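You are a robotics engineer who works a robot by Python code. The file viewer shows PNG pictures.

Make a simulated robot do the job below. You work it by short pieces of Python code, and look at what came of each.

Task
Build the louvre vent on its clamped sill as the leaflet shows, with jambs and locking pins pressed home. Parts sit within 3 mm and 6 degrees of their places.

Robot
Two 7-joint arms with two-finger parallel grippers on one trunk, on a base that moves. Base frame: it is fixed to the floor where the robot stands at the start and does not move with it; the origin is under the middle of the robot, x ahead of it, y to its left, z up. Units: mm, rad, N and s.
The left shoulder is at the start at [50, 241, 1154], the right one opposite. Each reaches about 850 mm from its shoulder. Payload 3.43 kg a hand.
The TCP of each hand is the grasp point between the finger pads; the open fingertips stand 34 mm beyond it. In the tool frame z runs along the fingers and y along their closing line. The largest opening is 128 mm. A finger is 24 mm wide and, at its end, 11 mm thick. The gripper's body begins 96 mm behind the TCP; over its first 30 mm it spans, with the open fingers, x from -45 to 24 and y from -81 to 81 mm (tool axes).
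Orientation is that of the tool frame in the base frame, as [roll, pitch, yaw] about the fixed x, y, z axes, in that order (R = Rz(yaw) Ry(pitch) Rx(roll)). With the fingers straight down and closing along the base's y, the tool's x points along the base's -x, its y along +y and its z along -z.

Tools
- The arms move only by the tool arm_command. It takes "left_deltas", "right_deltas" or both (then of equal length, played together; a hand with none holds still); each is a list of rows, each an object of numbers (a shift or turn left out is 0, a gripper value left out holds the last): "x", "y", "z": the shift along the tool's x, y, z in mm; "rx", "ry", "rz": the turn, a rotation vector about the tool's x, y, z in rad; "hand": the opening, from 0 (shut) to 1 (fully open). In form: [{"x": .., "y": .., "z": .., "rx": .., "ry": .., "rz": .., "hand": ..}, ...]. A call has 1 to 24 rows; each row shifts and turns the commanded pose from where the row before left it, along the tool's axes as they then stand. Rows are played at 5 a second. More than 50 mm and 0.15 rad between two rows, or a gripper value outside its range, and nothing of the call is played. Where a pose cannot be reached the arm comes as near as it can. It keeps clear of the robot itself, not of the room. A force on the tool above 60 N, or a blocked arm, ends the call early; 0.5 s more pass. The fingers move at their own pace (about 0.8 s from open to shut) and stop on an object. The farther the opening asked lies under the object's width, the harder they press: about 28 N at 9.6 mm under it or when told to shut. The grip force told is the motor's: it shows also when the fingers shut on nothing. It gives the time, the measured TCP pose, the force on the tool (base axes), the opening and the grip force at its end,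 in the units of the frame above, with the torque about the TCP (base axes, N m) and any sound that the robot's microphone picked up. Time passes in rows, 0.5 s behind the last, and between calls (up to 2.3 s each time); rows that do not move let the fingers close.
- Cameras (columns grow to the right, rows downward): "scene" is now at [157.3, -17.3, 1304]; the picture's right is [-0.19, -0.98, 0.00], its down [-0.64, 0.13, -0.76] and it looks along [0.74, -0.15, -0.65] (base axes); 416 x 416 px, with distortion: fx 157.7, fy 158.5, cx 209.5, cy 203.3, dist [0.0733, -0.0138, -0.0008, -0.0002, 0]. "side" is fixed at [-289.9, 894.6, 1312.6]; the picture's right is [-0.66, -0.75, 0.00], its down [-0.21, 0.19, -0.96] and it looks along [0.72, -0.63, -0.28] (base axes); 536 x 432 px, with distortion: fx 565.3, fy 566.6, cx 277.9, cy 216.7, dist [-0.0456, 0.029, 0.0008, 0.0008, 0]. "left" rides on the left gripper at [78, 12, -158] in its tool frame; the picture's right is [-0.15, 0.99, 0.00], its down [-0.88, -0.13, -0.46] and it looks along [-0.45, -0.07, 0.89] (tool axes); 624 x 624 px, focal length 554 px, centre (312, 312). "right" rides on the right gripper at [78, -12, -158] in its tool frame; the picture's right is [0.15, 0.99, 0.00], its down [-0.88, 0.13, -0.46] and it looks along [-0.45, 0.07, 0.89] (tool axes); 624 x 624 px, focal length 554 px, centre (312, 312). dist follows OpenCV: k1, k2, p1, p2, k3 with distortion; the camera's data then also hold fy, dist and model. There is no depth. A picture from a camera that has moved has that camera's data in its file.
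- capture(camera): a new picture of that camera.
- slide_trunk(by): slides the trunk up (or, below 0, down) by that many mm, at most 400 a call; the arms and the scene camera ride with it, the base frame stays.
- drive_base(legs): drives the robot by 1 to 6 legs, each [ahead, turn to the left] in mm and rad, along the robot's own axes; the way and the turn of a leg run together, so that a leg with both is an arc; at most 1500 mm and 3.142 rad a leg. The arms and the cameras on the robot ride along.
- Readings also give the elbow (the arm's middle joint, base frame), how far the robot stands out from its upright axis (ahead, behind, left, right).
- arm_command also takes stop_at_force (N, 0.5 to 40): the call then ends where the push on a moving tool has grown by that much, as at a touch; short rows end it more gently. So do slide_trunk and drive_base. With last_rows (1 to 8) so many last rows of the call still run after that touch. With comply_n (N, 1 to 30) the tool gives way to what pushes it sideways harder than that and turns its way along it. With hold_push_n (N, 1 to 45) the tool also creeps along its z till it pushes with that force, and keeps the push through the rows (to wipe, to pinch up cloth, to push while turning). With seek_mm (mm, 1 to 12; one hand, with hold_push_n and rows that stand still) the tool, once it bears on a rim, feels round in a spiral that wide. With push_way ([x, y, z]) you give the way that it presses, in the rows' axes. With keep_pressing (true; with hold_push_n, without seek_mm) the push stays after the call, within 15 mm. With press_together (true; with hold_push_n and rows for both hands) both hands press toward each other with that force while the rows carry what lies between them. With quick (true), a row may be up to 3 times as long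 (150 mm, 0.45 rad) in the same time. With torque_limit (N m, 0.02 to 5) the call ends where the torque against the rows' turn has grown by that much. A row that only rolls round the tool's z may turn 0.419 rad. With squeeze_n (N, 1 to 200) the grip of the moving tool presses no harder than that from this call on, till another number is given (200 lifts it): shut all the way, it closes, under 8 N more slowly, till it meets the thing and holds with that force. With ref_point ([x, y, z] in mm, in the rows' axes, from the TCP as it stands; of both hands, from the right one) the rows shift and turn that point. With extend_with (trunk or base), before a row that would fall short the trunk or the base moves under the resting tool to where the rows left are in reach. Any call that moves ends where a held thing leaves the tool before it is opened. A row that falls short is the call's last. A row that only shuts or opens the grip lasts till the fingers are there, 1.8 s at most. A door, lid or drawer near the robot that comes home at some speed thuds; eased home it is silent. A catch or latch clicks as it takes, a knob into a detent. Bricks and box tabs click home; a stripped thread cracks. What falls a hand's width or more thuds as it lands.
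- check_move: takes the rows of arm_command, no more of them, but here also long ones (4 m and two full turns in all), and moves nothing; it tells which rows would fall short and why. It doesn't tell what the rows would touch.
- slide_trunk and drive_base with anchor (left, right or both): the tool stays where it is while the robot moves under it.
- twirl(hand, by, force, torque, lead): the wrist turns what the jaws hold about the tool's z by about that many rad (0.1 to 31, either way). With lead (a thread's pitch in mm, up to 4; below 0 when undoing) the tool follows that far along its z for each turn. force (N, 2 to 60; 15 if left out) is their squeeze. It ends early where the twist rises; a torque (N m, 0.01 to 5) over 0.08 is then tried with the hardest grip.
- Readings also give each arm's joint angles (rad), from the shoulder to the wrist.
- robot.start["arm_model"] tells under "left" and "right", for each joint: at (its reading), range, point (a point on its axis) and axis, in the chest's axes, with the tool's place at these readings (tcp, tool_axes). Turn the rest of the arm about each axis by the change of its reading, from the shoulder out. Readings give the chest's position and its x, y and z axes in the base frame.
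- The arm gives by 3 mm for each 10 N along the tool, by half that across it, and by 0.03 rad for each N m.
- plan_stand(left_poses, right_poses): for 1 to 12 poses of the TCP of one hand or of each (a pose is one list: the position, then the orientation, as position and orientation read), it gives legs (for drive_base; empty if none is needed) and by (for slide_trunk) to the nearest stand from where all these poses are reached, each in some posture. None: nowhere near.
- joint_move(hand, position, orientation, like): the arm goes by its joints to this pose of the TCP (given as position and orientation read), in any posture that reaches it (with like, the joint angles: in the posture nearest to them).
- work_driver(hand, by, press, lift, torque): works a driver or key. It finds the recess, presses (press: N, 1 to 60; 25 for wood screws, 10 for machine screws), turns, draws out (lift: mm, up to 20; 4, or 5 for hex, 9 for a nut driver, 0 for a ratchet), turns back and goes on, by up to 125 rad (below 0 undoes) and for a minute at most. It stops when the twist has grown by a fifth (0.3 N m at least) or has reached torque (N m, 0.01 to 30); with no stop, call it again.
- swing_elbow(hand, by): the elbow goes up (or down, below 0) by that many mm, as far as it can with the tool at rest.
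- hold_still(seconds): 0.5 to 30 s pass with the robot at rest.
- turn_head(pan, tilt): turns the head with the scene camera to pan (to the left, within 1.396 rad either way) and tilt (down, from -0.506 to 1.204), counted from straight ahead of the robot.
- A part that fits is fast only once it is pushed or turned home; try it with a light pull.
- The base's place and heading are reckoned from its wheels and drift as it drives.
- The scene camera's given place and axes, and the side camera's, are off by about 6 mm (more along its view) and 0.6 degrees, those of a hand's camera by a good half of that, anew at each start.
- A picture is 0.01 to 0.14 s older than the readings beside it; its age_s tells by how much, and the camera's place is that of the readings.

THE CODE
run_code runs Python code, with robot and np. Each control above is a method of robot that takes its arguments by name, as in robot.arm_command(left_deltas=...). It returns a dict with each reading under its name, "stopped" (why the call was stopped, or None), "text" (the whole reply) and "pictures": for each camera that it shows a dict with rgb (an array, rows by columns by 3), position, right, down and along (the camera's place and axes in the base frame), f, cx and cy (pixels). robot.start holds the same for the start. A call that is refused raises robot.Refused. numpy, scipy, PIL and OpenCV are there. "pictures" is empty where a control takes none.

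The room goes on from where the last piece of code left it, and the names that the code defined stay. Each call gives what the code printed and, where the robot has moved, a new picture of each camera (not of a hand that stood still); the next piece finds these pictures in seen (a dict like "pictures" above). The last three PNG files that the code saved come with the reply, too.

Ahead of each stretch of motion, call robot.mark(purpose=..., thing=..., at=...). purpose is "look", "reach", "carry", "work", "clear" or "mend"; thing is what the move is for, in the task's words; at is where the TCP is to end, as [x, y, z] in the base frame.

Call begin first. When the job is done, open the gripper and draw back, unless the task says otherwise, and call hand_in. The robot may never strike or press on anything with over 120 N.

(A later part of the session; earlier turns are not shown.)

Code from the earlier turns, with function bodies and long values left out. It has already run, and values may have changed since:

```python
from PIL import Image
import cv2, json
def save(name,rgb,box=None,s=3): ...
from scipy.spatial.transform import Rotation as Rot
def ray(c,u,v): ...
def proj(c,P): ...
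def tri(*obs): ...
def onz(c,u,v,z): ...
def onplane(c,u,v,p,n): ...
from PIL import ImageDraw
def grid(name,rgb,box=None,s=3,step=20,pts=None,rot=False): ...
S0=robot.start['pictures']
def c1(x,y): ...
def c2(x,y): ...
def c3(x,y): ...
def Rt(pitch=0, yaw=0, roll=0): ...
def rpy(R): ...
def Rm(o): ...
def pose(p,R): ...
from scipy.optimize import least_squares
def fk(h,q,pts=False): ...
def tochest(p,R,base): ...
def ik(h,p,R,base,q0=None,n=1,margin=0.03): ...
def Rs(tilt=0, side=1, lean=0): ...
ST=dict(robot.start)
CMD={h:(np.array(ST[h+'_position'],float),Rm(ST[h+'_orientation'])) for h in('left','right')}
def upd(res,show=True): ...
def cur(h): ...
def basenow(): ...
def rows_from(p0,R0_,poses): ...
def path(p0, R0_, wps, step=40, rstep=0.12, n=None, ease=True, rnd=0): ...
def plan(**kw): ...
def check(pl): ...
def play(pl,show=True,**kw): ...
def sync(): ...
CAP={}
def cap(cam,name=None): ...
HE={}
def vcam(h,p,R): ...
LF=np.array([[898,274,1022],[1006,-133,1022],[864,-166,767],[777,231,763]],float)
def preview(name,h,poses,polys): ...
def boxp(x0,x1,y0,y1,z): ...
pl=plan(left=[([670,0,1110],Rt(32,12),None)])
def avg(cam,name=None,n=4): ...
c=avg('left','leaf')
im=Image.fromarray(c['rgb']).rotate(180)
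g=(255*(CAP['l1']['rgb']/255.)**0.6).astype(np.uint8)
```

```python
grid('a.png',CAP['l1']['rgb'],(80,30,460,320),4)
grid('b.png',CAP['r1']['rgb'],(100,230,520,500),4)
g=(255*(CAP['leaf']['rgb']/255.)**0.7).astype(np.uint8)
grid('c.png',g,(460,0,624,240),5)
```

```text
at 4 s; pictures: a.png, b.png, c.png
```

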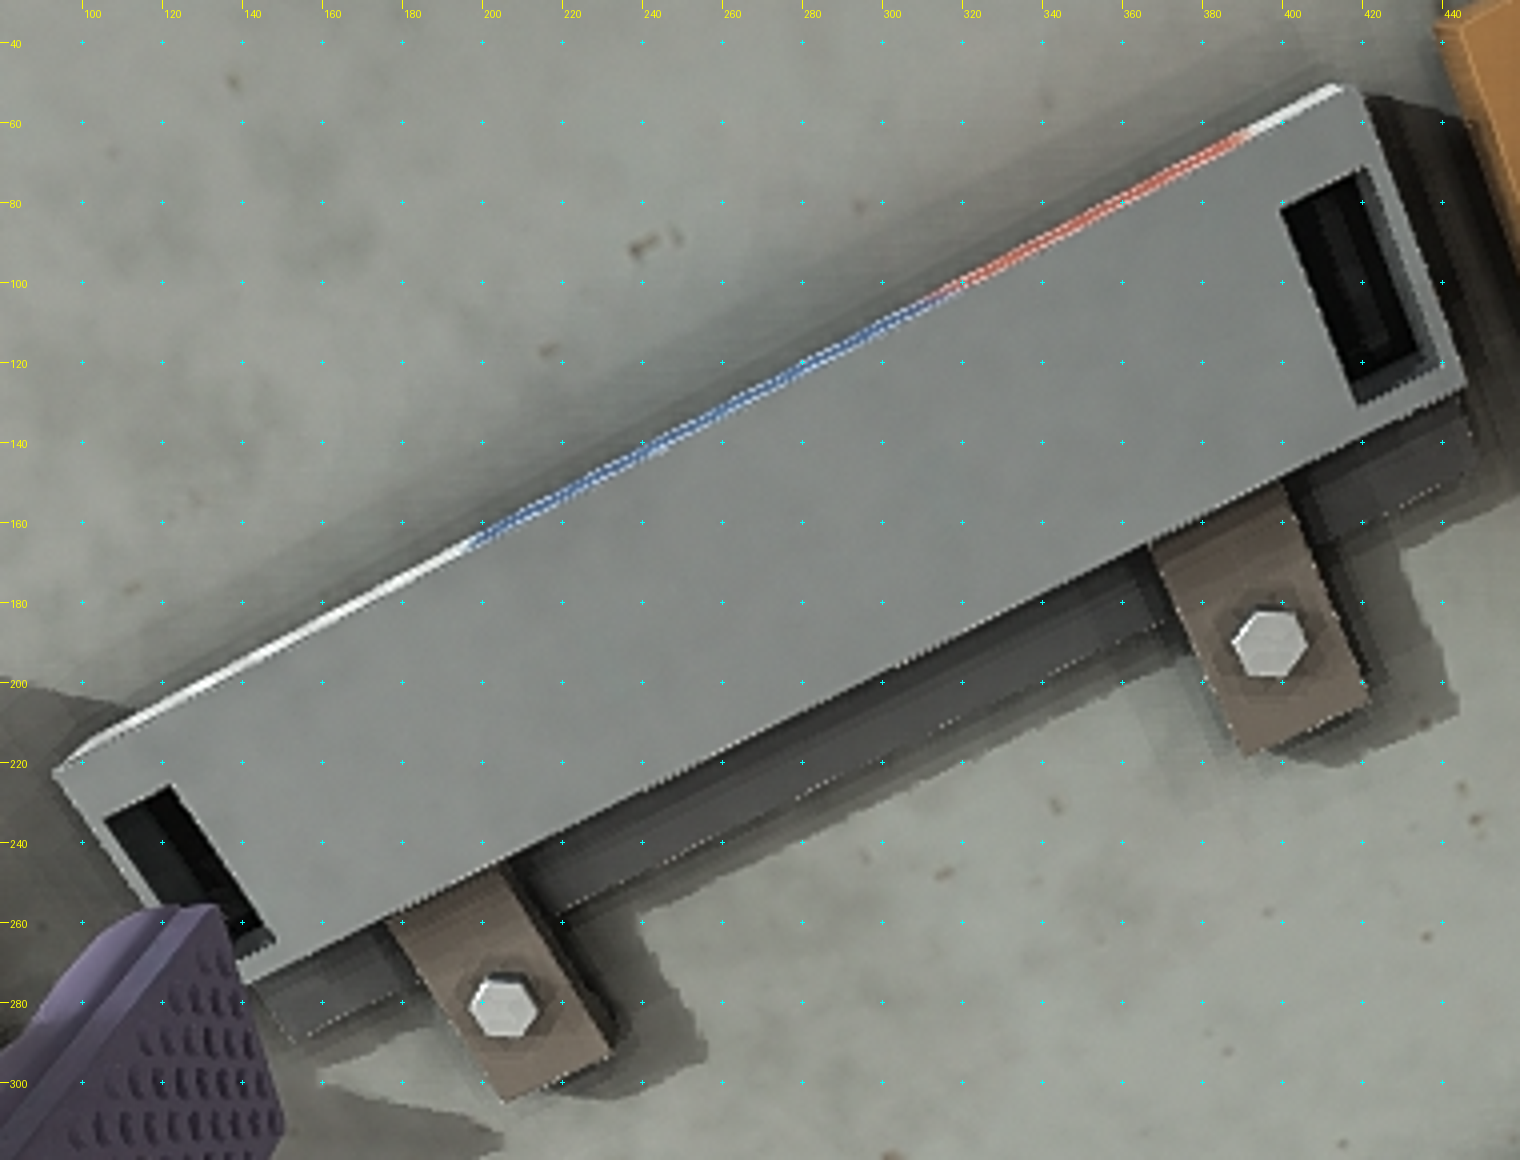

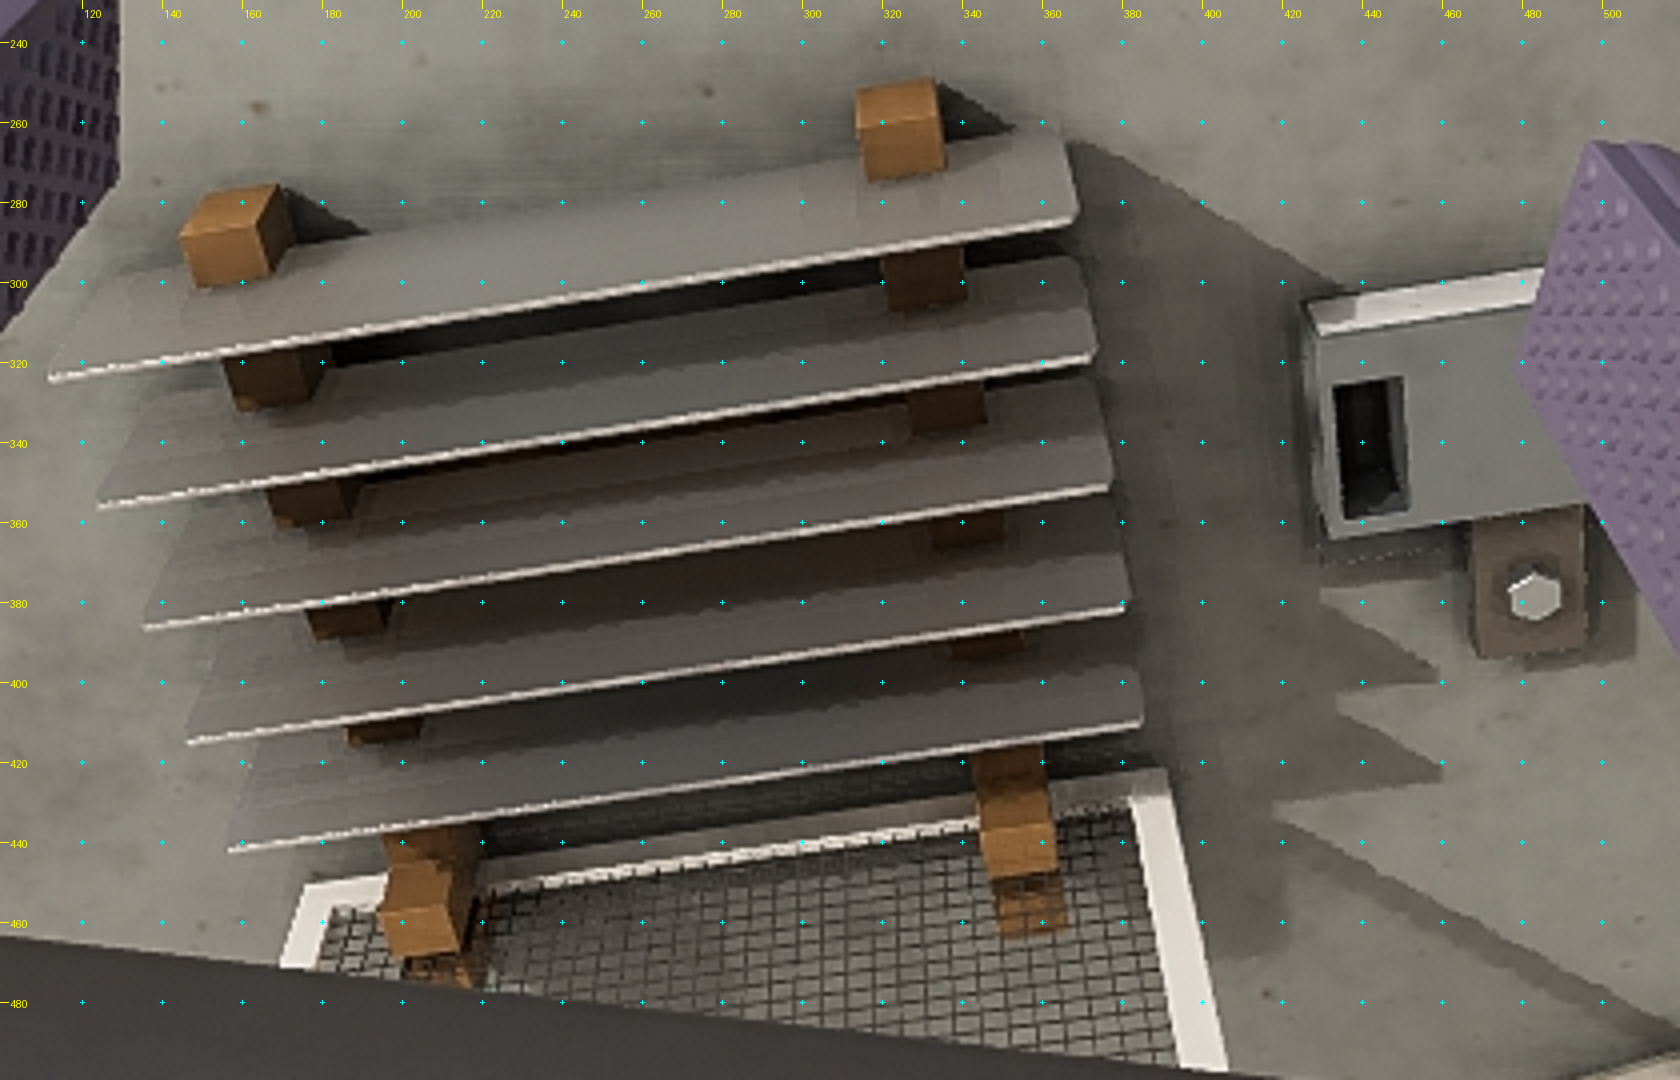

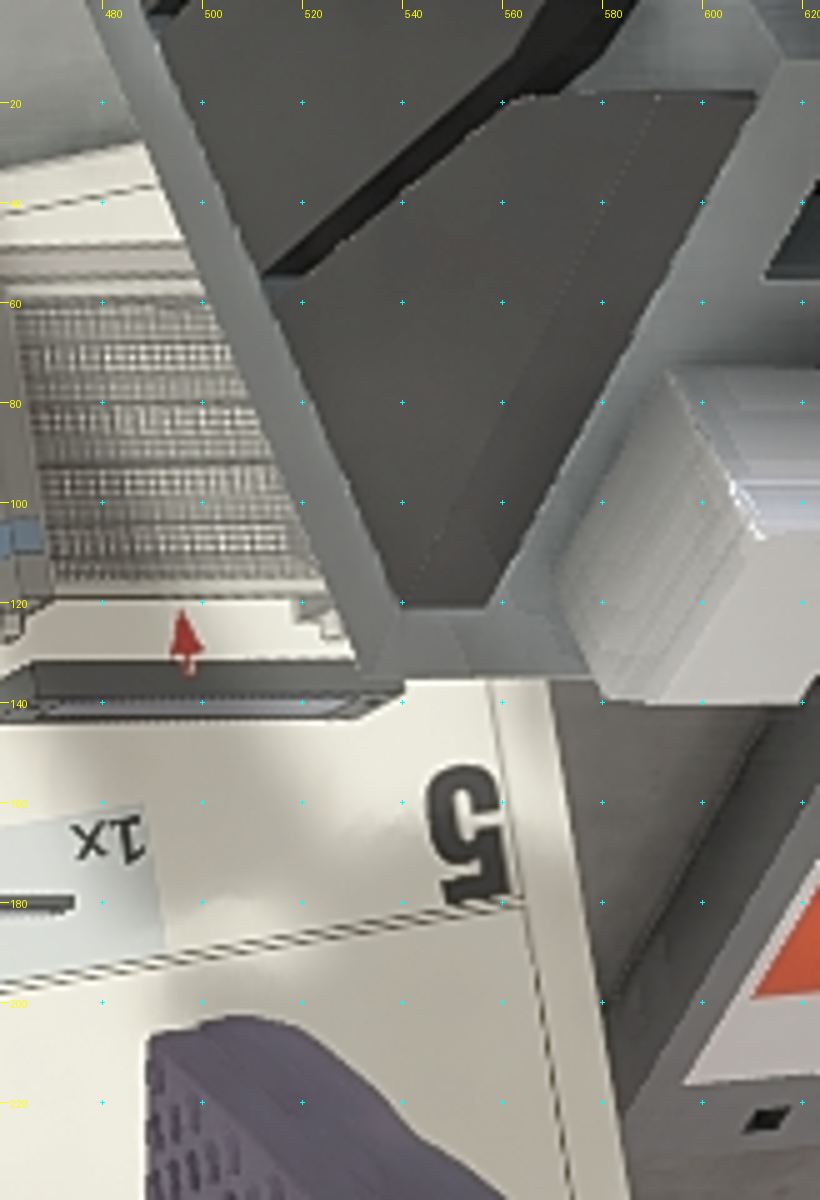

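```python
CAP['s_scene']=dict(S0['scene']);CAP['s_side']=dict(S0['side'])
VIEW={} # name -> (cam, epoch)
VIEW.update({'s_right':('right',0),'s_left':('left',0),'l1':('left',1),'r1':('right',1),'leaf':('left',1)})
OBS={}
OBS['s_right']=dict(boltL=(454,470.5),boltR=(297.3,454.3),sillFL=(523.5,417),sillBL=(508,458),sillFR=(257.7,387),sillBR=(252.7,431),
 LFL=(516.7,427),LFR=(501.7,425.5),LBL=(507,454),LBR=(492.5,452.7),RFR=(260.2,398.6),RFL=(275.3,400.3),RBR=(256.7,428),RBL=(272.2,429.3),
 s1L=(201,351.5),s2L=(199.5,382.3),s3L=(198,411),s4L=(196,438.5),s5L=(194,464),spotA=(131.7,293.5),spotB=(406,366.2),spotC=(377.3,467),spotD=(401.7,467))
OBS['s_left']=dict(boltL=(238.5,398),sillFL=(274.5,313.5),sillBL=(285,368),LFL=(272.7,328.3),LFR=(254.5,330.5),LBL=(280,363.7),LBR=(262.7,366),pinR=(352.7,334.3),pinL=(408.5,326.7),woodFR=(296.3,310.5),oFR=(321.5,350.7),oFL=(346.5,347.3),bFR=(415,337.7))
OBS['l1']=dict(boltL=(396.7,190.3),boltR=(205.3,281.3),sillFL=(419.3,51.8),sillBL=(446.2,125.7),sillFR=(92.7,222.3),sillBR=(141,275.3),LFL=(421,71),LFR=(399.3,81.7),LBR=(418.7,130.7),LBL=(440,120.2),
 RFR=(105.5,234),RFL=(122,225.5),RBL=(148.3,264.5),pinR=(529.5,29),woodFR=(445,37),oFR=(486.3,85.7),oFL=(517,69),bFR=(603.7,26),spotB=(240,91),spotC=(315.5,247.7),spotD=(343.3,230.7))
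OBS['r1']=dict(boltR=(483,378.5),RFR=(432.7,325.7),RFL=(450.2,323.3),RBL=(451.7,357),RBR=(435.3,359.2),sillBR=(431.3,364),sillFR=(428.5,313),
 s1L=(367,284.7),s2L=(371.7,318.7),s3L=(376.2,351),s4L=(380.2,381.3),s5L=(384.5,410),spotA=(276.3,252.3))
EPC={0:(0,0),1:(155.5,-23.9)};EP=1
CAL={'left':np.zeros(6),'right':np.zeros(6),'scene':np.zeros(6),'side':np.zeros(6)};EPD={0:np.zeros(3),1:np.zeros(3)};VD={};PT={}
def corr(c,cam,ep=None,cal=None,epd=None,vd=None):
    cal=CAL[cam] if cal is None else cal
    M=np.stack([c['right'],c['down'],c['along']],1);p=np.array(c['position'],float)
    U,_,Vt=np.linalg.svd(M);M=U@Vt
    p=p+M@cal[:3];M=M@Rot.from_rotvec(cal[3:]).as_matrix()
    if vd is not None: p=p+vd[:3];M=Rot.from_rotvec(vd[3:]).as_matrix()@M
    if ep is not None and ep!=EP:
        e=EPD[ep] if epd is None else epd;Rz=Rot.from_euler('z',e[2]).as_matrix();o=np.r_[EPC[ep],0]
        p=Rz@(p-o)+o+np.r_[e[:2],0];M=Rz@M
    d=dict(c);d.update(position=p,right=M[:,0],down=M[:,1],along=M[:,2]);return d
def V(n,usevd=True): return corr(CAP[n],*VIEW[n],vd=VD.get(n) if usevd else None)
def pj(c,P):
    if 'dist' in c: return proj(c,P)
    P=P-c['position'];z=P@c['along'];return np.stack([c['cx']+c['f']*(P@c['right'])/z,c['cy']+c['f']*(P@c['down'])/z],1)
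CONS=[];TOBS=[]
def BA(verbose=True):
    names=sorted({k for o in OBS.values() for k in o if sum(k in x for x in OBS.values())>=2})
    idx={k:i for i,k in enumerate(names)};views=list(OBS);cams=sorted({VIEW[v][0] for v in views});eps=sorted({VIEW[v][1] for v in views}-{EP,None})
    P0=np.array([tri(*[(V(v),*OBS[v][k]) for v in views if k in OBS[v]])[0] for k in names])
    sc_=np.array([1,1,1,1e-3,1e-3,1e-3])
    x0=np.r_[np.concatenate([CAL[c]/sc_ for c in cams]),np.concatenate([EPD[e]/[1,1,1e-3] for e in eps]+[[]]),np.zeros(6*len(views)),P0.ravel()]
    def un(x):
        i=0;cal={};ed={};vd={}
        for c in cams: cal[c]=x[i:i+6]*sc_;i+=6
        for e in eps: ed[e]=x[i:i+3]*[1,1,1e-3];i+=3
        for v in views: vd[v]=x[i:i+6]*sc_;i+=6
        return cal,ed,vd,x[i:].reshape(-1,3)
    KS={v:[k for k in OBS[v] if k in idx] for v in views}
    def f(x,rep=False):
        cal,ed,vd,P=un(x);r=[]
        for v in views:
            cam,ep=VIEW[v];c=corr(CAP[v],cam,ep,cal[cam],ed.get(ep),vd[v]);ks=KS[v]
            if ks:
                e=pj(c,P[[idx[k] for k in ks]])-np.array([OBS[v][k] for k in ks]);r.append(e.ravel()/0.4)
                if rep: print(v,'rms %.2f'%np.sqrt((e**2).mean()),[(k,ee.round(1).tolist()) for k,ee in zip(ks,e) if np.abs(ee).max()>1],'vd',(vd[v]/sc_).round(1))
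            r.append(vd[v]/[.4,.4,.4,.0012,.0012,.0012])
        for c in cams: r.append(cal[c]/(np.array([2,2,3,.005,.005,.005])*(1 if c in CMD else 1.8)))
        for e in eps: r.append(ed[e]/[5,5,.008])
        for cf in CONS: r.append(np.atleast_1d(cf(lambda k:P[idx[k]],cal)))
        return np.concatenate(r)
    s=least_squares(f,x0,loss='soft_l1',f_scale=2.5)
    cal,ed,vd,P=un(s.x);CAL.update(cal);EPD.update(ed);VD.update(vd);PT.update({k:P[i] for k,i in idx.items()})
    sg=np.sqrt(np.diag(np.linalg.inv(s.jac.T@s.jac)));global SG
    SG=dict(zip(names,sg[-3*len(names):].reshape(-1,3)))
    if verbose:
        f(s.x,True)
        for i,c in enumerate(cams): print(c,(cal[c]/sc_).round(1),'+-',sg[6*i:6*i+6].round(1))
        for e in eps: print('epoch',e,(ed[e]/[1,1,1e-3]).round(1))
def show(*ks):
    for k in (ks or PT): print(k,PT[k].round(1),SG[k].round(1))
flat=['sillFL','sillBL','sillFR','sillBR','LFL','LFR','LBL','LBR','RFR','RFL','RBR','RBL']
def level(ks,s=0.15):
    def g(P,cal):
        z=np.array([P(k)[2] for k in ks]);return (z-z.mean())/s
    return g
CONS+=[level(flat),level(['s1L','s2L','s3L','s4L','s5L']),level(['spotA','spotB','spotC','spotD']),level(['boltL','boltR']),level(['woodFR','oFR','oFL','bFR'])]
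BA();show()
```

```text
s_right rms 0.24 [] vd [-0.1 -0.   0.1  0.3  0.3  0. ]
s_left rms 0.38 [('sillFL', [-0.4, 1.3])] vd [ 0.1  0.  -0.  -0.2 -0.1  0.5]
l1 rms 1.30 [('sillFR', [-0.1, -1.1]), ('sillBR', [-7.5, 3.4])] vd [-0.1  0.   0.1  0.1 -0.1 -0.4]
r1 rms 0.43 [('sillBR', [1.4, -0.5]), ('sillFR', [-0.4, 1.0])] vd [ 0.1 -0.  -0.2 -0.3  0.2 -0.1]
left [-0.   0.8 -1.2 -3.2  0.3 -2. ] +- [2.  1.8 2.3 3.5 4.1 3.6]
right [ 0.2 -0.7  1.2  8.3 -0.2  1.1] +- [1.9 1.8 2.4 3.5 3.3 3.3]
epoch 0 [-1.3  0.1  8.1]
LBL [629.   71.2 784.8] [3.4 3.1 5.4]
LBR [629.4  53.4 784.8] [3.4 2.9 5.4]
LFL [588.8  70.1 784.8] [3.  3.  5.4]
LFR [588.9  52.4 784.8] [3.  2.9 5.4]
RBL [ 635.  -206.   784.8] [3.4 2.2 5.4]
RBR [ 635.8 -223.3  784.8] [3.5 2.2 5.4]
RFL [ 594.1 -206.7  784.8] [3.1 2.1 5.4]
RFR [ 594.4 -224.1  784.8] [3.1 2.2 5.4]
bFR [617.8 203.5 783.9] [3.4 4.3 5.3]
boltL [669.2  20.1 777.6] [3.7 2.7 5.6]
boltR [ 673.2 -171.2  777.6] [3.7 2.1 5.6]
oFL [619.1 137.3 783.9] [3.3 3.6 5.4]
oFR [620.4 112.6 783.9] [3.3 3.4 5.4]
pinR [592.  144.9 809.4] [3.  3.6 5.1]
s1L [ 521.8 -287.9  820. ] [2.6 2.3 5.2]
s2L [ 558.2 -287.1  820. ] [2.9 2.4 5.2]
s3L [ 594.6 -286.4  820. ] [3.2 2.4 5.2]
s4L [ 631.2 -286.   820. ] [3.5 2.5 5.2]
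s5L [ 667.5 -285.5  820. ] [3.8 2.5 5.2]
sillBL [635.   74.5 784.7] [3.4 3.1 5.4]
sillBR [ 640.9 -226.4  784.7] [3.5 2.3 5.4]
sillFL [575.   73.7 784.7] [3.  3.  5.4]
sillFR [ 580.  -227.9  784.7] [3.  2.2 5.4]
spotA [ 499.3 -373.1  759.9] [2.6 3.1 5.7]
spotB [543.1 -66.  759.9] [2.8 2.2 5.7]
spotC [693.1 -67.8 759.9] [4.  2.3 5.7]
spotD [688.8 -37.6 759.9] [3.9 2.4 5.7]
woodFR [574.2  94.7 783.8] [2.9 3.2 5.4]
at 4 s; pictures: none, as the robot has not moved
```

```python
del OBS['l1']['sillBR']
pl=plan(left=[([650,122,1095],Rt(0,1),76/128)]);check(pl)
robot.mark(purpose='reach',thing='orange jamb',at=[650,122,1095])
play(pl);c=avg('left','l2',2);VIEW['l2']=('left',1)
grid('a.png',c['rgb'],(140,20,520,330),4)
```

```text
every row is in reach
t=5.7 stopped=None
 left p=[649.4, 121.8, 1096.3] o=[-179.8, 0.2, -179.2] F=[-0.3, -0.6, -0.2] M=[-0.03, 0.03, 0.01] w=76.0 gf=0.1
 right p=[386.1, -317.1, 1135.2] o=[180.0, 0.1, 163.0] F=[0.6, -0.1, 0.8] M=[0.02, 0.03, 0.01] w=127.9 gf=0.1
  | left joints allow a turn about the tool's z of: [1.047, -5.061]
at 6 s; pictures: scene, left, side, a.png
```

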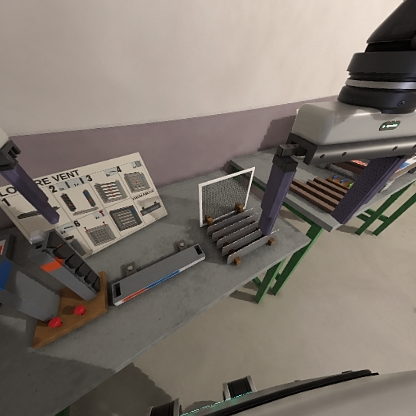

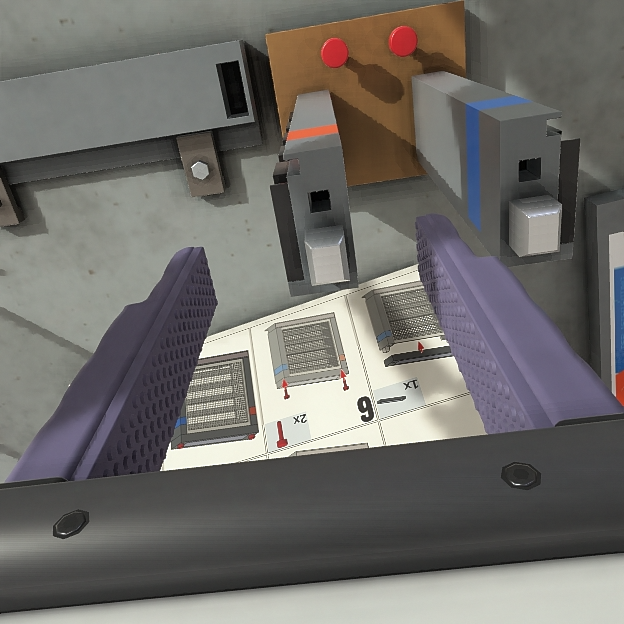

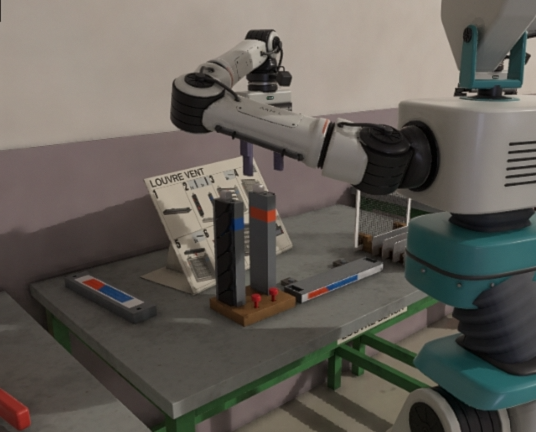

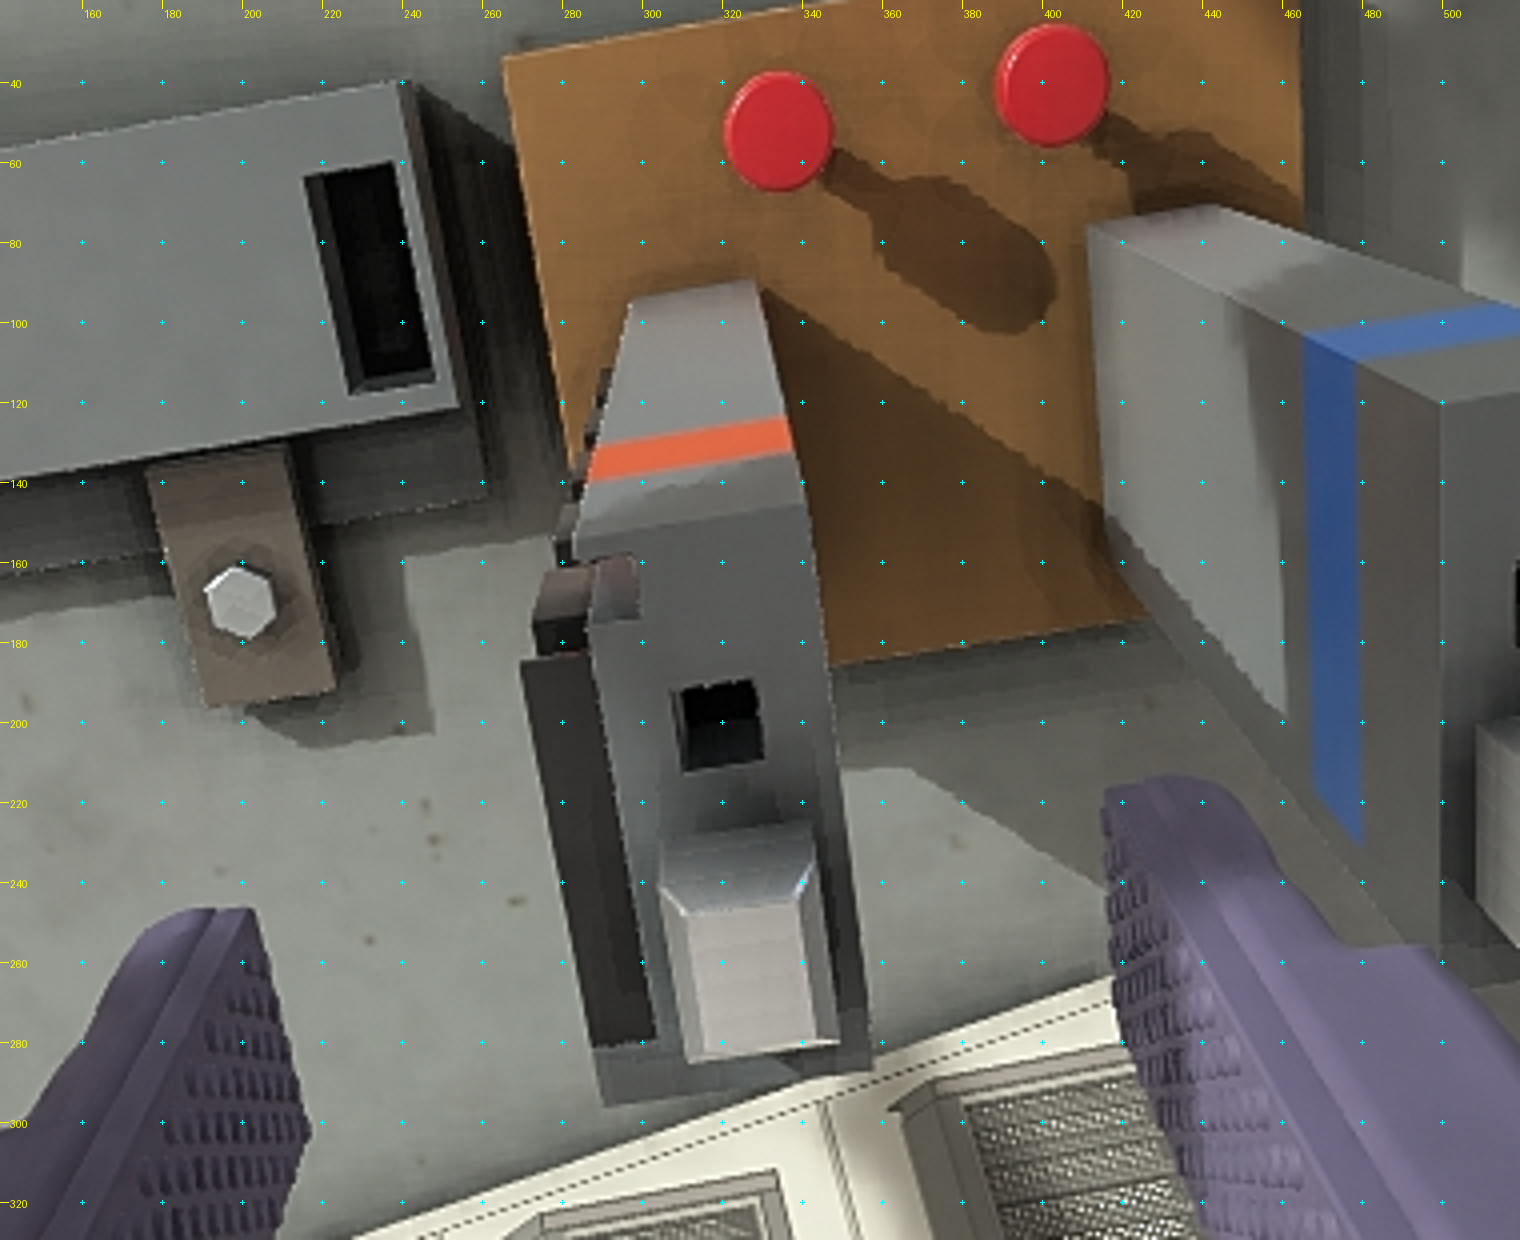

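```python
OBS['l2']=dict(boltL=(199.5,170.3),sillFL=(241.3,39),sillBL=(254,121),LFL=(237.5,59.3),LFR=(215,63.3),LBR=(226.7,118.3),LBL=(248.3,115),pinR=(334.7,52.5),pinL=(403.3,41.3),woodFR=(265.3,33.7),oFR=(297,93.7),oFL=(328,89),bFR=(411.3,76),
  oT1=(290.5,296),oT2=(287.5,281.5),oT3=(303.5,279),oT4=(287,174.5),oT5=(286.7,183.2))
OBS['leaf']=dict(oT1=(531,134.5),oT2=(539.5,121),oT3=(556.5,121),oT4=(612.5,55),oT5=(611,18))
def gray(n): return cv2.cvtColor(CAP[n]['rgb'],cv2.COLOR_RGB2GRAY)
def planematch(a,bs,p0,nrm,pts,tag,hw=9,sr=8,thr=0.88):
    # match patches of view a in views bs through a plane
    ca=V(a);ga=gray(a).astype(np.float32);out=0
    for j,(u,v) in enumerate(pts):
        got={}
        for b in bs:
            cb=V(b);src=np.float32([[u-10,v-10],[u+10,v-10],[u+10,v+10],[u-10,v+10]])
            W=[]
            for x,y in src:
                o,d=ray(ca,x,y);W.append(o+d*((p0-o)@nrm)/(d@nrm))
            H=cv2.getPerspectiveTransform(src,np.float32(pj(cb,np.array(W))))
            T=np.array([[1,0,u-hw-sr],[0,1,v-hw-sr],[0,0,1.]]);n=2*(hw+sr)+1
            wb=cv2.warpPerspective(gray(b).astype(np.float32),H@T,(n,n),flags=cv2.INTER_CUBIC|cv2.WARP_INVERSE_MAP)
            t=cv2.getRectSubPix(ga,(2*hw+1,2*hw+1),(float(u),float(v)))
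            m=cv2.matchTemplate(cv2.GaussianBlur(wb,(0,0),.8),cv2.GaussianBlur(t,(0,0),.8),cv2.TM_CCOEFF_NORMED);iy,ix=np.unravel_index(m.argmax(),m.shape)
            if m.max()<thr or min(ix,iy)==0 or max(ix,iy)==2*sr: continue
            dx=(m[iy,ix-1]-m[iy,ix+1])/(2*(m[iy,ix-1]-2*m[iy,ix]+m[iy,ix+1]));dy=(m[iy-1,ix]-m[iy+1,ix])/(2*(m[iy-1,ix]-2*m[iy,ix]+m[iy+1,ix]))
            q=H@[u+ix-sr+dx,v+iy-sr+dy,1];got[b]=tuple(q[:2]/q[2])
        if got:
            k='%s%d'%(tag,j);OBS[a][k]=(u,v);out+=1
            for b in got: OBS[b][k]=got[b]
    return out
BA(False)
lp=[tri((V('leaf'),81,107),(V('l1'),299,431)),tri((V('leaf'),350,160),(V('l2'),287,394)),tri((V('leaf'),234,200),(V('l2'),181,444)),tri((V('leaf'),343,211),(V('l2'),283,445))]
print(lp)
A=np.array([x[0] for x in lp]);nrm=np.cross(LF[1]-LF[0],LF[3]-LF[0]);nrm/=np.linalg.norm(nrm)
pts=cv2.goodFeaturesToTrack(cv2.GaussianBlur(gray('leaf'),(0,0),1.2),40,0.03,18,mask=cv2.fillPoly(np.zeros((624,624),np.uint8),[np.array([[75,100],[470,30],[480,200],[100,250]])],255))[:,0]
print(planematch('leaf',['l1','l2'],A[1:].mean(0),nrm,pts,'lf'))
CONS.append(level(['oT1','oT2','oT3','oT4','oT5']))
BA();show(*[k for k in PT if not k.startswith('lf')])
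```

```text
[(array([ 847.2, -157.9,  803.9]), [0.3, 0.3]), (array([863.4,  70. , 842.7]), [0.8, 0.8]), (array([893.2, -31.4, 862.4]), [1.3, 1.3]), (array([892.1,  64. , 876.8]), [0.2, 0.2])]
25
s_right rms 0.25 [] vd [-0.1 -0.   0.1  0.2  0.5  0.2]
s_left rms 0.35 [] vd [ 0.1  0.  -0.2  0.   0.2  0.4]
l1 rms 0.29 [('sillFL', [0.2, -1.3])] vd [-0.1  0.2 -0.1  0.7  0.6  0.8]
r1 rms 0.32 [('sillFR', [-0.3, 1.1])] vd [ 0.1 -0.  -0.1 -0.3  0.  -0.2]
l2 rms 1.00 [('sillFL', [-1.9, 0.2]), ('oT4', [0.4, 8.1])] vd [ 0.1  0.   0.1 -0.6 -1.1 -0.1]
leaf rms 4.60 [('oT4', [-0.2, -35.6])] vd [-0.2 -0.2  0.2  0.3  0.2 -0.9]
left [ 0.6  1.9 -1.4 -1.8 -3.2 -3.7] +- [1.5 1.3 1.2 2.6 2.5 2.2]
right [ 0.5  0.3 -0.4  8.9 -0.7  0. ] +- [1.8 1.7 1.8 3.  2.9 2.7]
epoch 0 [-0.9  0.1  7.6]
LBL [628.2  70.1 787.4] [1.6 1.6 2.6]
LBR [628.5  52.4 787.4] [1.6 1.6 2.6]
LFL [587.7  69.1 787.4] [1.5 1.6 2.6]
LFR [588.   51.4 787.4] [1.5 1.6 2.6]
RBL [ 634.2 -206.   787.4] [2.  1.7 2.6]
RBR [ 635.  -223.4  787.4] [2.  1.7 2.6]
RFL [ 593.5 -206.7  787.4] [1.8 1.7 2.6]
RFR [ 593.8 -224.1  787.4] [1.9 1.7 2.6]
bFR [616.3 201.3 787.4] [1.5 1.9 2.7]
boltL [668.3  19.3 779.9] [1.8 1.6 2.7]
boltR [ 672.4 -171.3  779.9] [2.  1.7 2.7]
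oFL [617.6 135.8 787.5] [1.5 1.7 2.7]
oFR [618.5 111.2 787.5] [1.6 1.7 2.7]
pinR [591.1 143.5 812. ] [1.4 1.7 2.6]
s1L [ 521.4 -287.9  822.5] [1.9 1.8 2.8]
s2L [ 557.8 -287.1  822.5] [2.  1.8 2.8]
s3L [ 594.1 -286.4  822.5] [2.1 1.8 2.8]
s4L [ 630.6 -286.1  822.5] [2.3 1.9 2.8]
s5L [ 666.8 -285.5  822.5] [2.4 1.9 2.8]
sillBL [633.8  73.6 787.3] [1.6 1.6 2.6]
sillBR [ 640.3 -227.7  787.4] [2.1 1.8 2.6]
sillFL [574.   73.1 787.2] [1.5 1.6 2.6]
sillFR [ 579.6 -227.9  787.3] [1.8 1.7 2.6]
spotA [ 499.  -373.1  762.4] [1.9 2.2 2.8]
spotB [542.4 -66.4 762.4] [1.6 1.5 2.8]
spotC [691.8 -68.1 762.4] [2.  1.6 2.8]
spotD [687.5 -38.1 762.4] [2.  1.6 2.8]
woodFR [573.   93.4 787.4] [1.5 1.6 2.7]
oT1 [ 685.   105.8 1016.1] [1.1 1.6 1.5]
oT2 [ 677.2  105.9 1016.3] [1.1 1.6 1.5]
oT3 [ 676.9  113.6 1016.3] [1.1 1.6 1.5]
oT4 [ 630.7  112.8 1016.4] [1.1 1.6 1.5]
oT5 [ 630.7  112.4 1016.1] [1.1 1.6 1.5]
pinL [590.4 193.3 810.6] [1.4 1.9 2.7]
at 6 s; pictures: none, as the robot has not moved
```

```python
del OBS['leaf']['oT4'];del OBS['l2']['oT4'];CONS[-1]=level(['oT1','oT2','oT3','oT5'])
BA(False);show('LFL','LBR','RFL','RBR','oT1','oFL','oFR','bFR')
zT=PT['oT1'][2];zS=PT['LFL'][2];c=V('l2')
for k,uv in dict(FR=(283.7,154.3),FL=(340.5,145),BL=(357.7,287),BR=(290.5,296),g1=(284.5,160.5),g2=(297.5,158),g3=(299.3,173),g4=(287,174.5),blk=(269.7,185),h1=(307,191.7),h2=(327.5,188.7),h3=(330.5,209),h4=(309.7,212.3)).items(): print(k,onz(c,*uv,zT))
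for k,uv in dict(bFR=(500,120),bBR=(499.5,262)).items(): print(k,onz(c,*uv,zT))
print('blue base',onz(c,411.3,76,zS),onz(c,443,70.5,zS),onz(c,416,149.5,zS))
# rectify the slot face from l1 and leaf
p0=PT['oT1'].copy();ex=np.array([1,0.02,0]);ex/=np.linalg.norm(ex);ez=np.array([0,0,1.])
def rect(name,views,o,eu,ev,ur,vr,s=6,step=10,gam=0.6):
    U,W=np.meshgrid(np.arange(ur[0],ur[1],1/s),np.arange(vr[1],vr[0],-1/s))
    P=o+U[...,None]*eu+W[...,None]*ev;ims=[]
    for c in views:
        uv=pj(c,P.reshape(-1,3)).reshape(U.shape+(2,)).astype(np.float32)
        im=cv2.remap((255*(c['rgb']/255.)**gam).astype(np.uint8),uv[...,0],uv[...,1],cv2.INTER_CUBIC)
        im=Image.fromarray(im);d=ImageDraw.Draw(im)
        for a in range(int(np.ceil(ur[0]/step))*step,int(ur[1]),step):
            X=(a-ur[0])*s;d.text((X,0),str(a),fill=(255,255,0))
            for b in range(int(np.ceil(vr[0]/step))*step,int(vr[1]),step):
                Y=(vr[1]-b)*s;d.line([(X-2,Y),(X+2,Y)],fill=(0,255,255));d.line([(X,Y-2),(X,Y+2)],fill=(0,255,255))
        for b in range(int(np.ceil(vr[0]/step))*step,int(vr[1]),step): d.text((0,(vr[1]-b)*s-5),str(b),fill=(255,255,0))
        ims.append(np.array(im))
    Image.fromarray(np.hstack(ims)).save(name)
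o=p0-ex*(p0[0]-618.5);o[2]=zS
rect('a.png',[V('l1'),V('leaf')],o,ex,ez,(-10,80),(-5,245),s=5)
grid('b.png',CAP['l2']['rgb'],(440,80,624,290),6)
```

```text
LFL [586.5  68.8 787.3] [1.5 1.6 2.6]
LBR [627.2  52.1 787.3] [1.6 1.6 2.6]
RFL [ 592.1 -206.7  787.3] [1.8 1.7 2.6]
RBR [ 633.5 -223.4  787.2] [2.  1.7 2.6]
oT1 [ 684.5  105.4 1015. ] [1.1 1.6 1.5]
oFL [616.3 135.4 787.4] [1.5 1.7 2.6]
oFR [617.2 110.8 787.4] [1.5 1.7 2.6]
bFR [615.1 200.8 787.3] [1.5 1.9 2.6]
FR [ 617.9  112.6 1015. ]
FL [ 617.2  137.  1015. ]
BL [ 683.7  138.2 1015. ]
BR [ 684.5  105.7 1015. ]
g1 [ 620.6  112.6 1015. ]
g2 [ 620.2  118.2 1015. ]
g3 [ 626.6  118.1 1015. ]
g4 [ 626.6  112.7 1015. ]
blk [ 630.2  104.5 1015. ]
h1 [ 635.2  120.3 1015. ]
h2 [ 635.   129.4 1015. ]
h3 [ 644.2  129.6 1015. ]
h4 [ 644.5  120.3 1015. ]
bFR [ 615.6  203.3 1015. ]
bBR [ 679.2  204.6 1015. ]
blue base [615.2 200.8 787.3] [614.4 225.3 787.3] [671.7 201.9 787.3]
at 6 s; pictures: a.png, b.png
```

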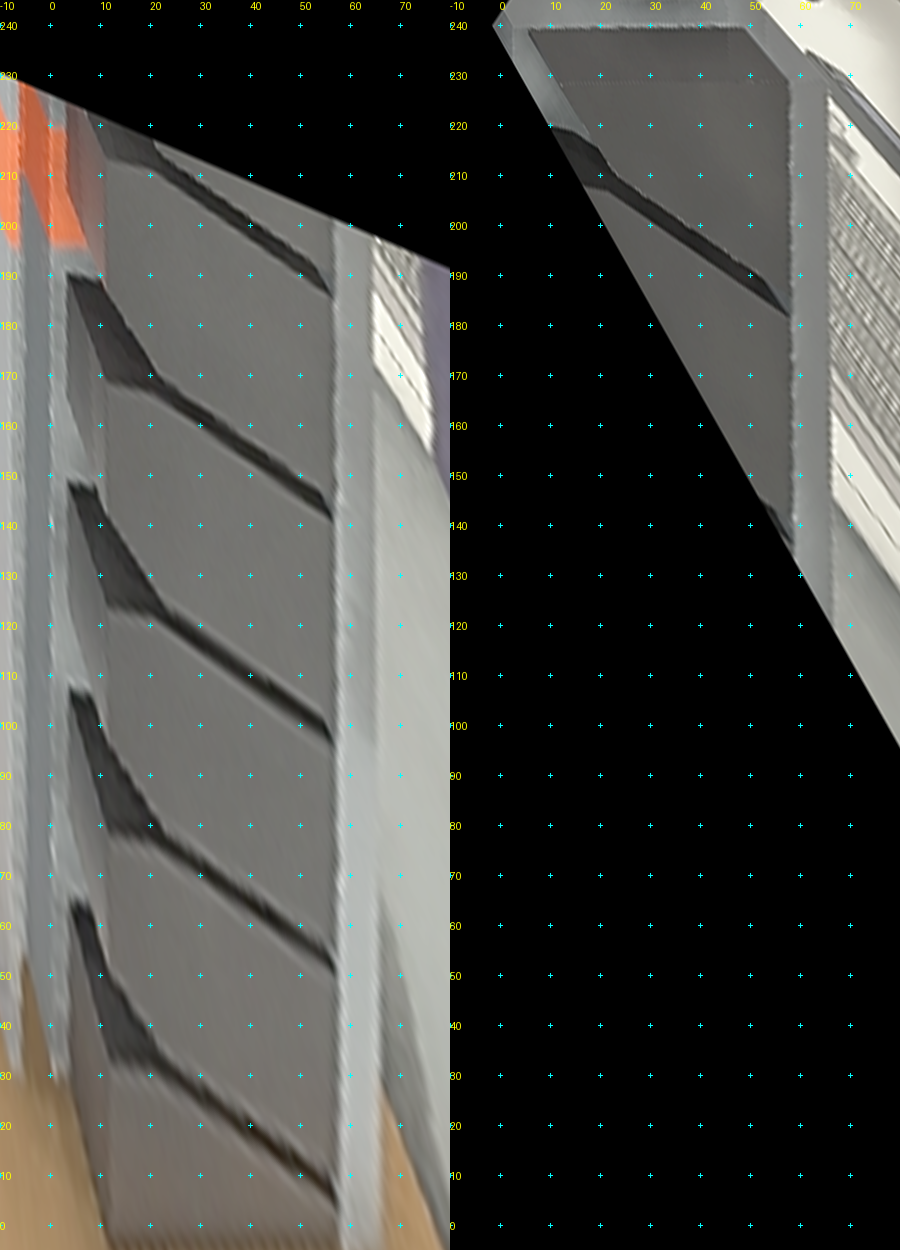

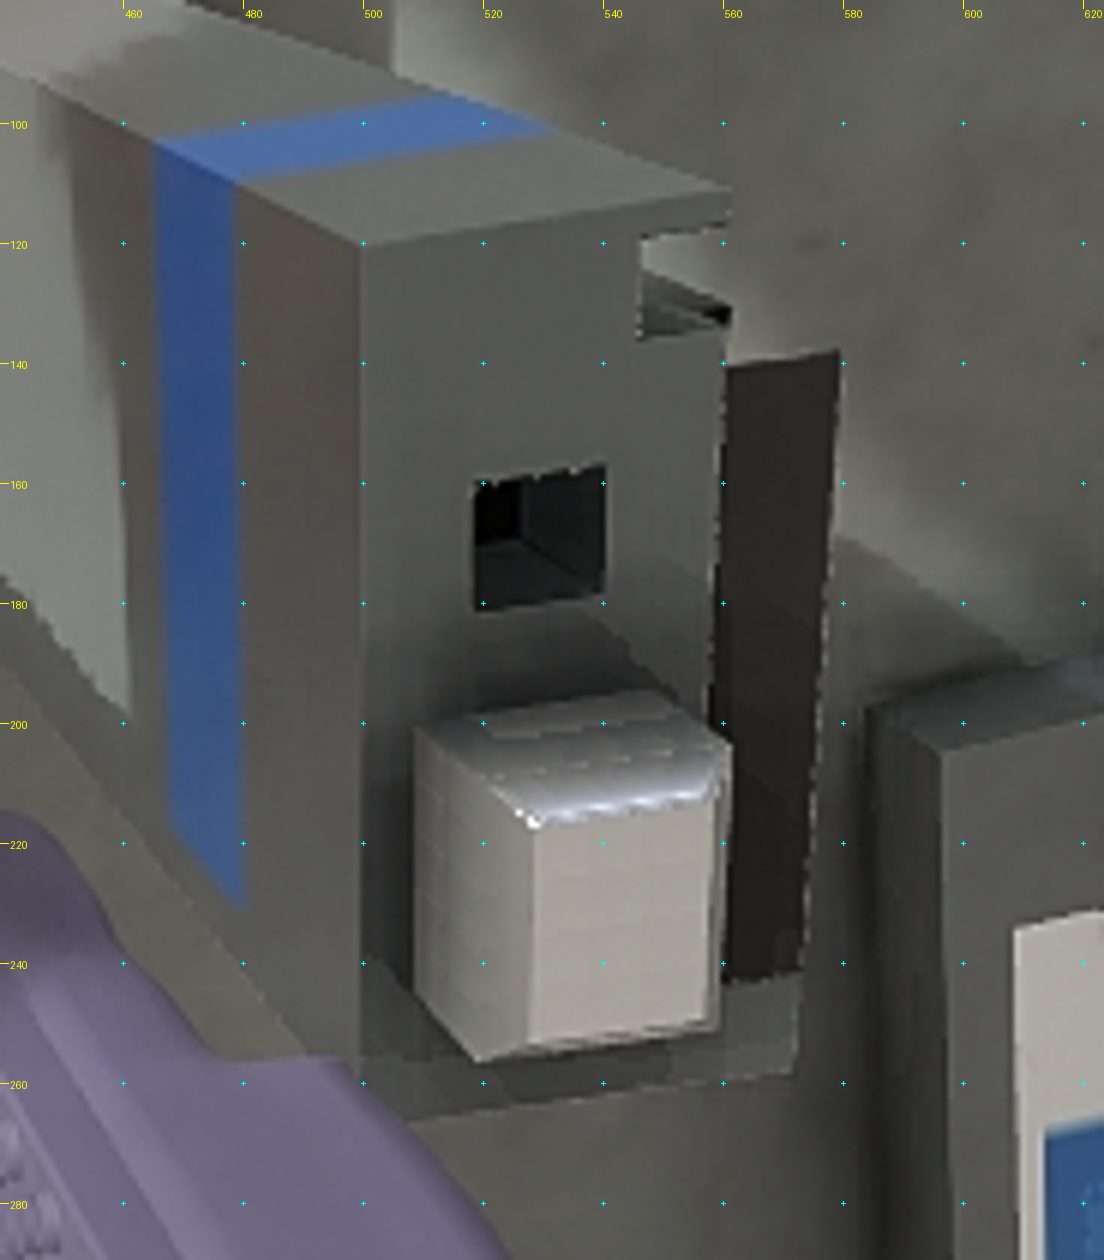

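```python
def tiles(name,items,hw=30,s=8,step=10,gam=0.7,cols=4):
    ims=[]
    for it in items:
        rgb,u,v=it[:3];u=int(round(u));v=int(round(v))
        g=(255*(rgb/255.)**gam).astype(np.uint8)
        grid('_t.png',g,(u-hw,v-hw,u+hw,v+hw),s,step,pts=it[3] if len(it)>3 else None);ims.append(np.array(Image.open('_t.png')))
    while len(ims)%cols and len(ims)>cols: ims.append(ims[0]*0)
    import os;os.remove('_t.png')
    Image.fromarray(np.vstack([np.hstack(ims[i:i+cols]) for i in range(0,len(ims),cols)])).save(name)
a=CAP['l1']['rgb'];b=CAP['l2']['rgb'];r_=CAP['r1']['rgb']
tiles('a.png',[(a,134,262),(a,145,312),(a,495,212),(a,492,262),(b,200,252),(b,212,300),(b,422,222),(b,425,272),(r_,122,215),(r_,125,272),(r_,500,272),(r_,484,322)],hw=25,s=8)
```

```text
at 6 s; pictures: a.png
```

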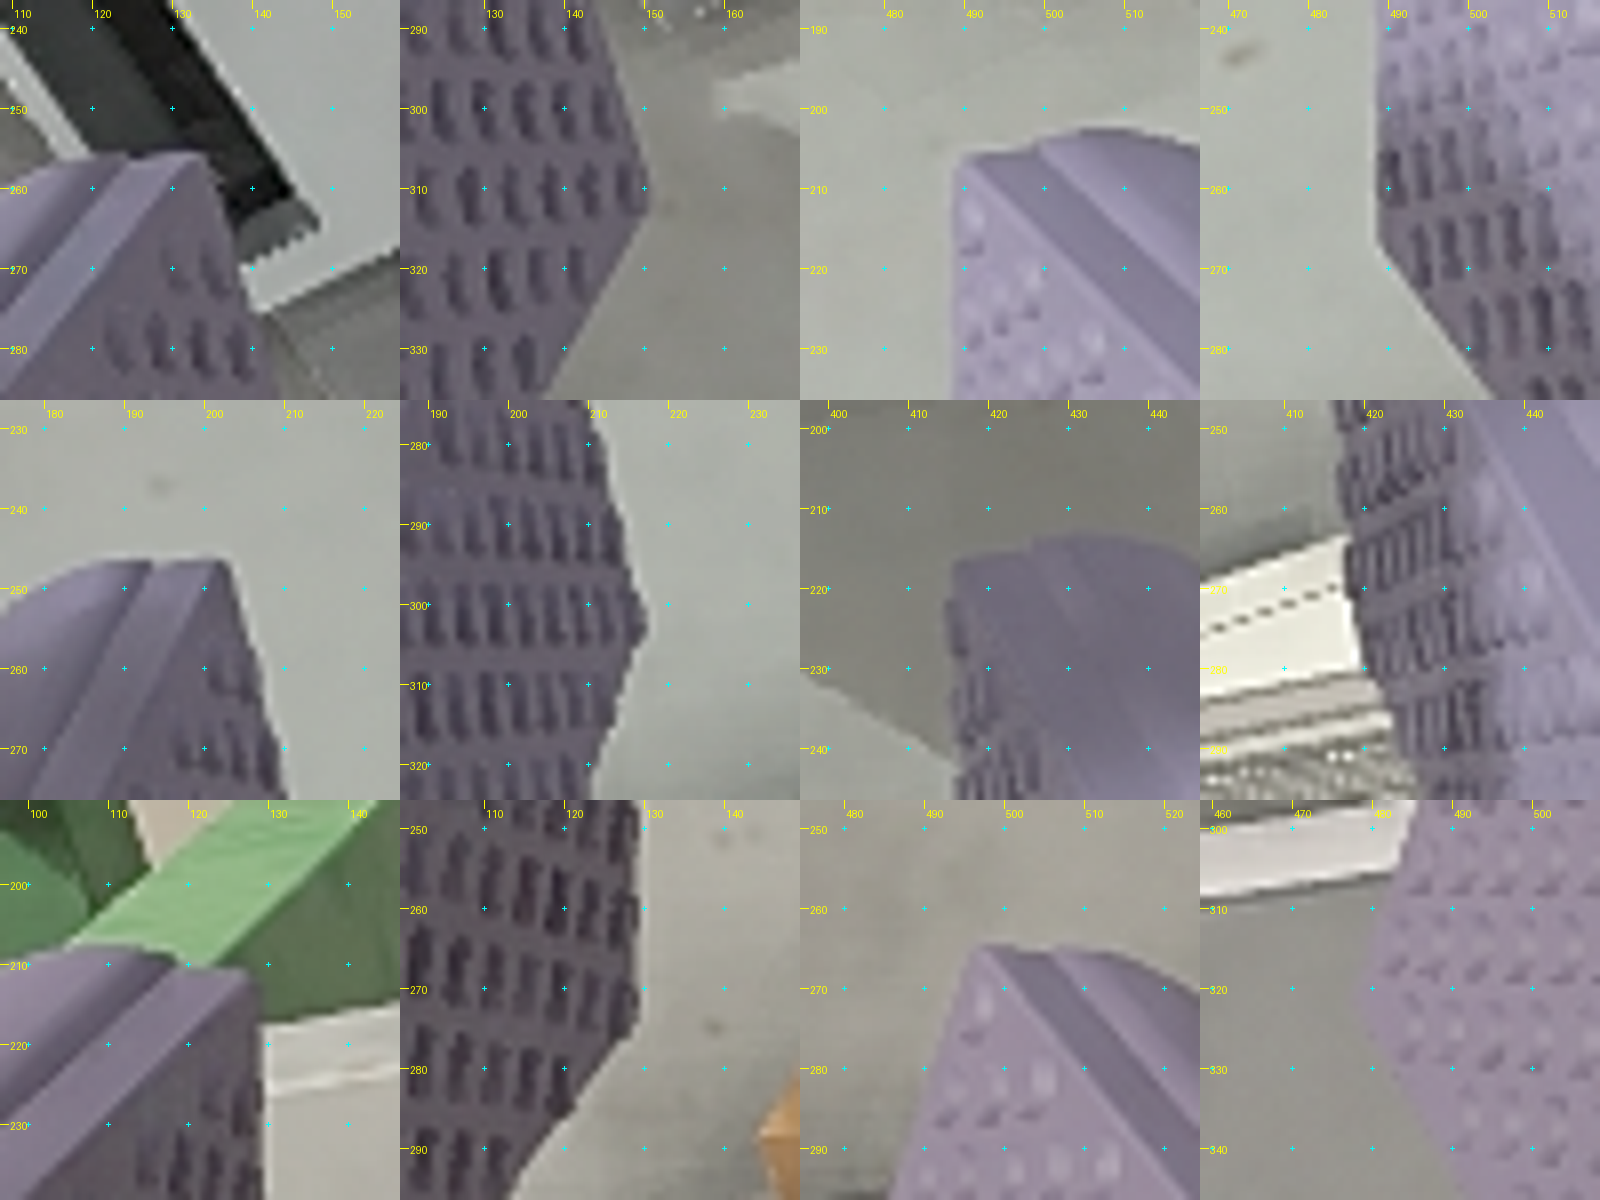

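```python
for n in['s_left','l1','leaf','l2','s_right','r1']:
    c=CAP[n];p,R=c['tool'];M=np.stack([c['right'],c['down'],c['along']],1)
    print(n,(R.T@(c['position']-p)).round(1),(Rot.from_matrix(HE[c['hand']][1].T@R.T@M).as_rotvec()*1e3).round(1))
```

```text
s_left [  78.1   11.9 -159.6] [ 0.  0. -0.]
l1 [  77.4   10.8 -159.7] [-1.  0.  0.]
leaf [  77.9   10.7 -158.1] [-3.4 -3.1 -1.3]
l2 [  77.9   11.7 -157.6] [ 0.5 -1.4 -2.7]
s_right [  78.4  -11.2 -157.7] [-0.  0. -0.]
r1 [  78.1  -13.9 -160. ] [ 0.2 -1.3 -0.6]
at 6 s; pictures: none, as the robot has not moved
```

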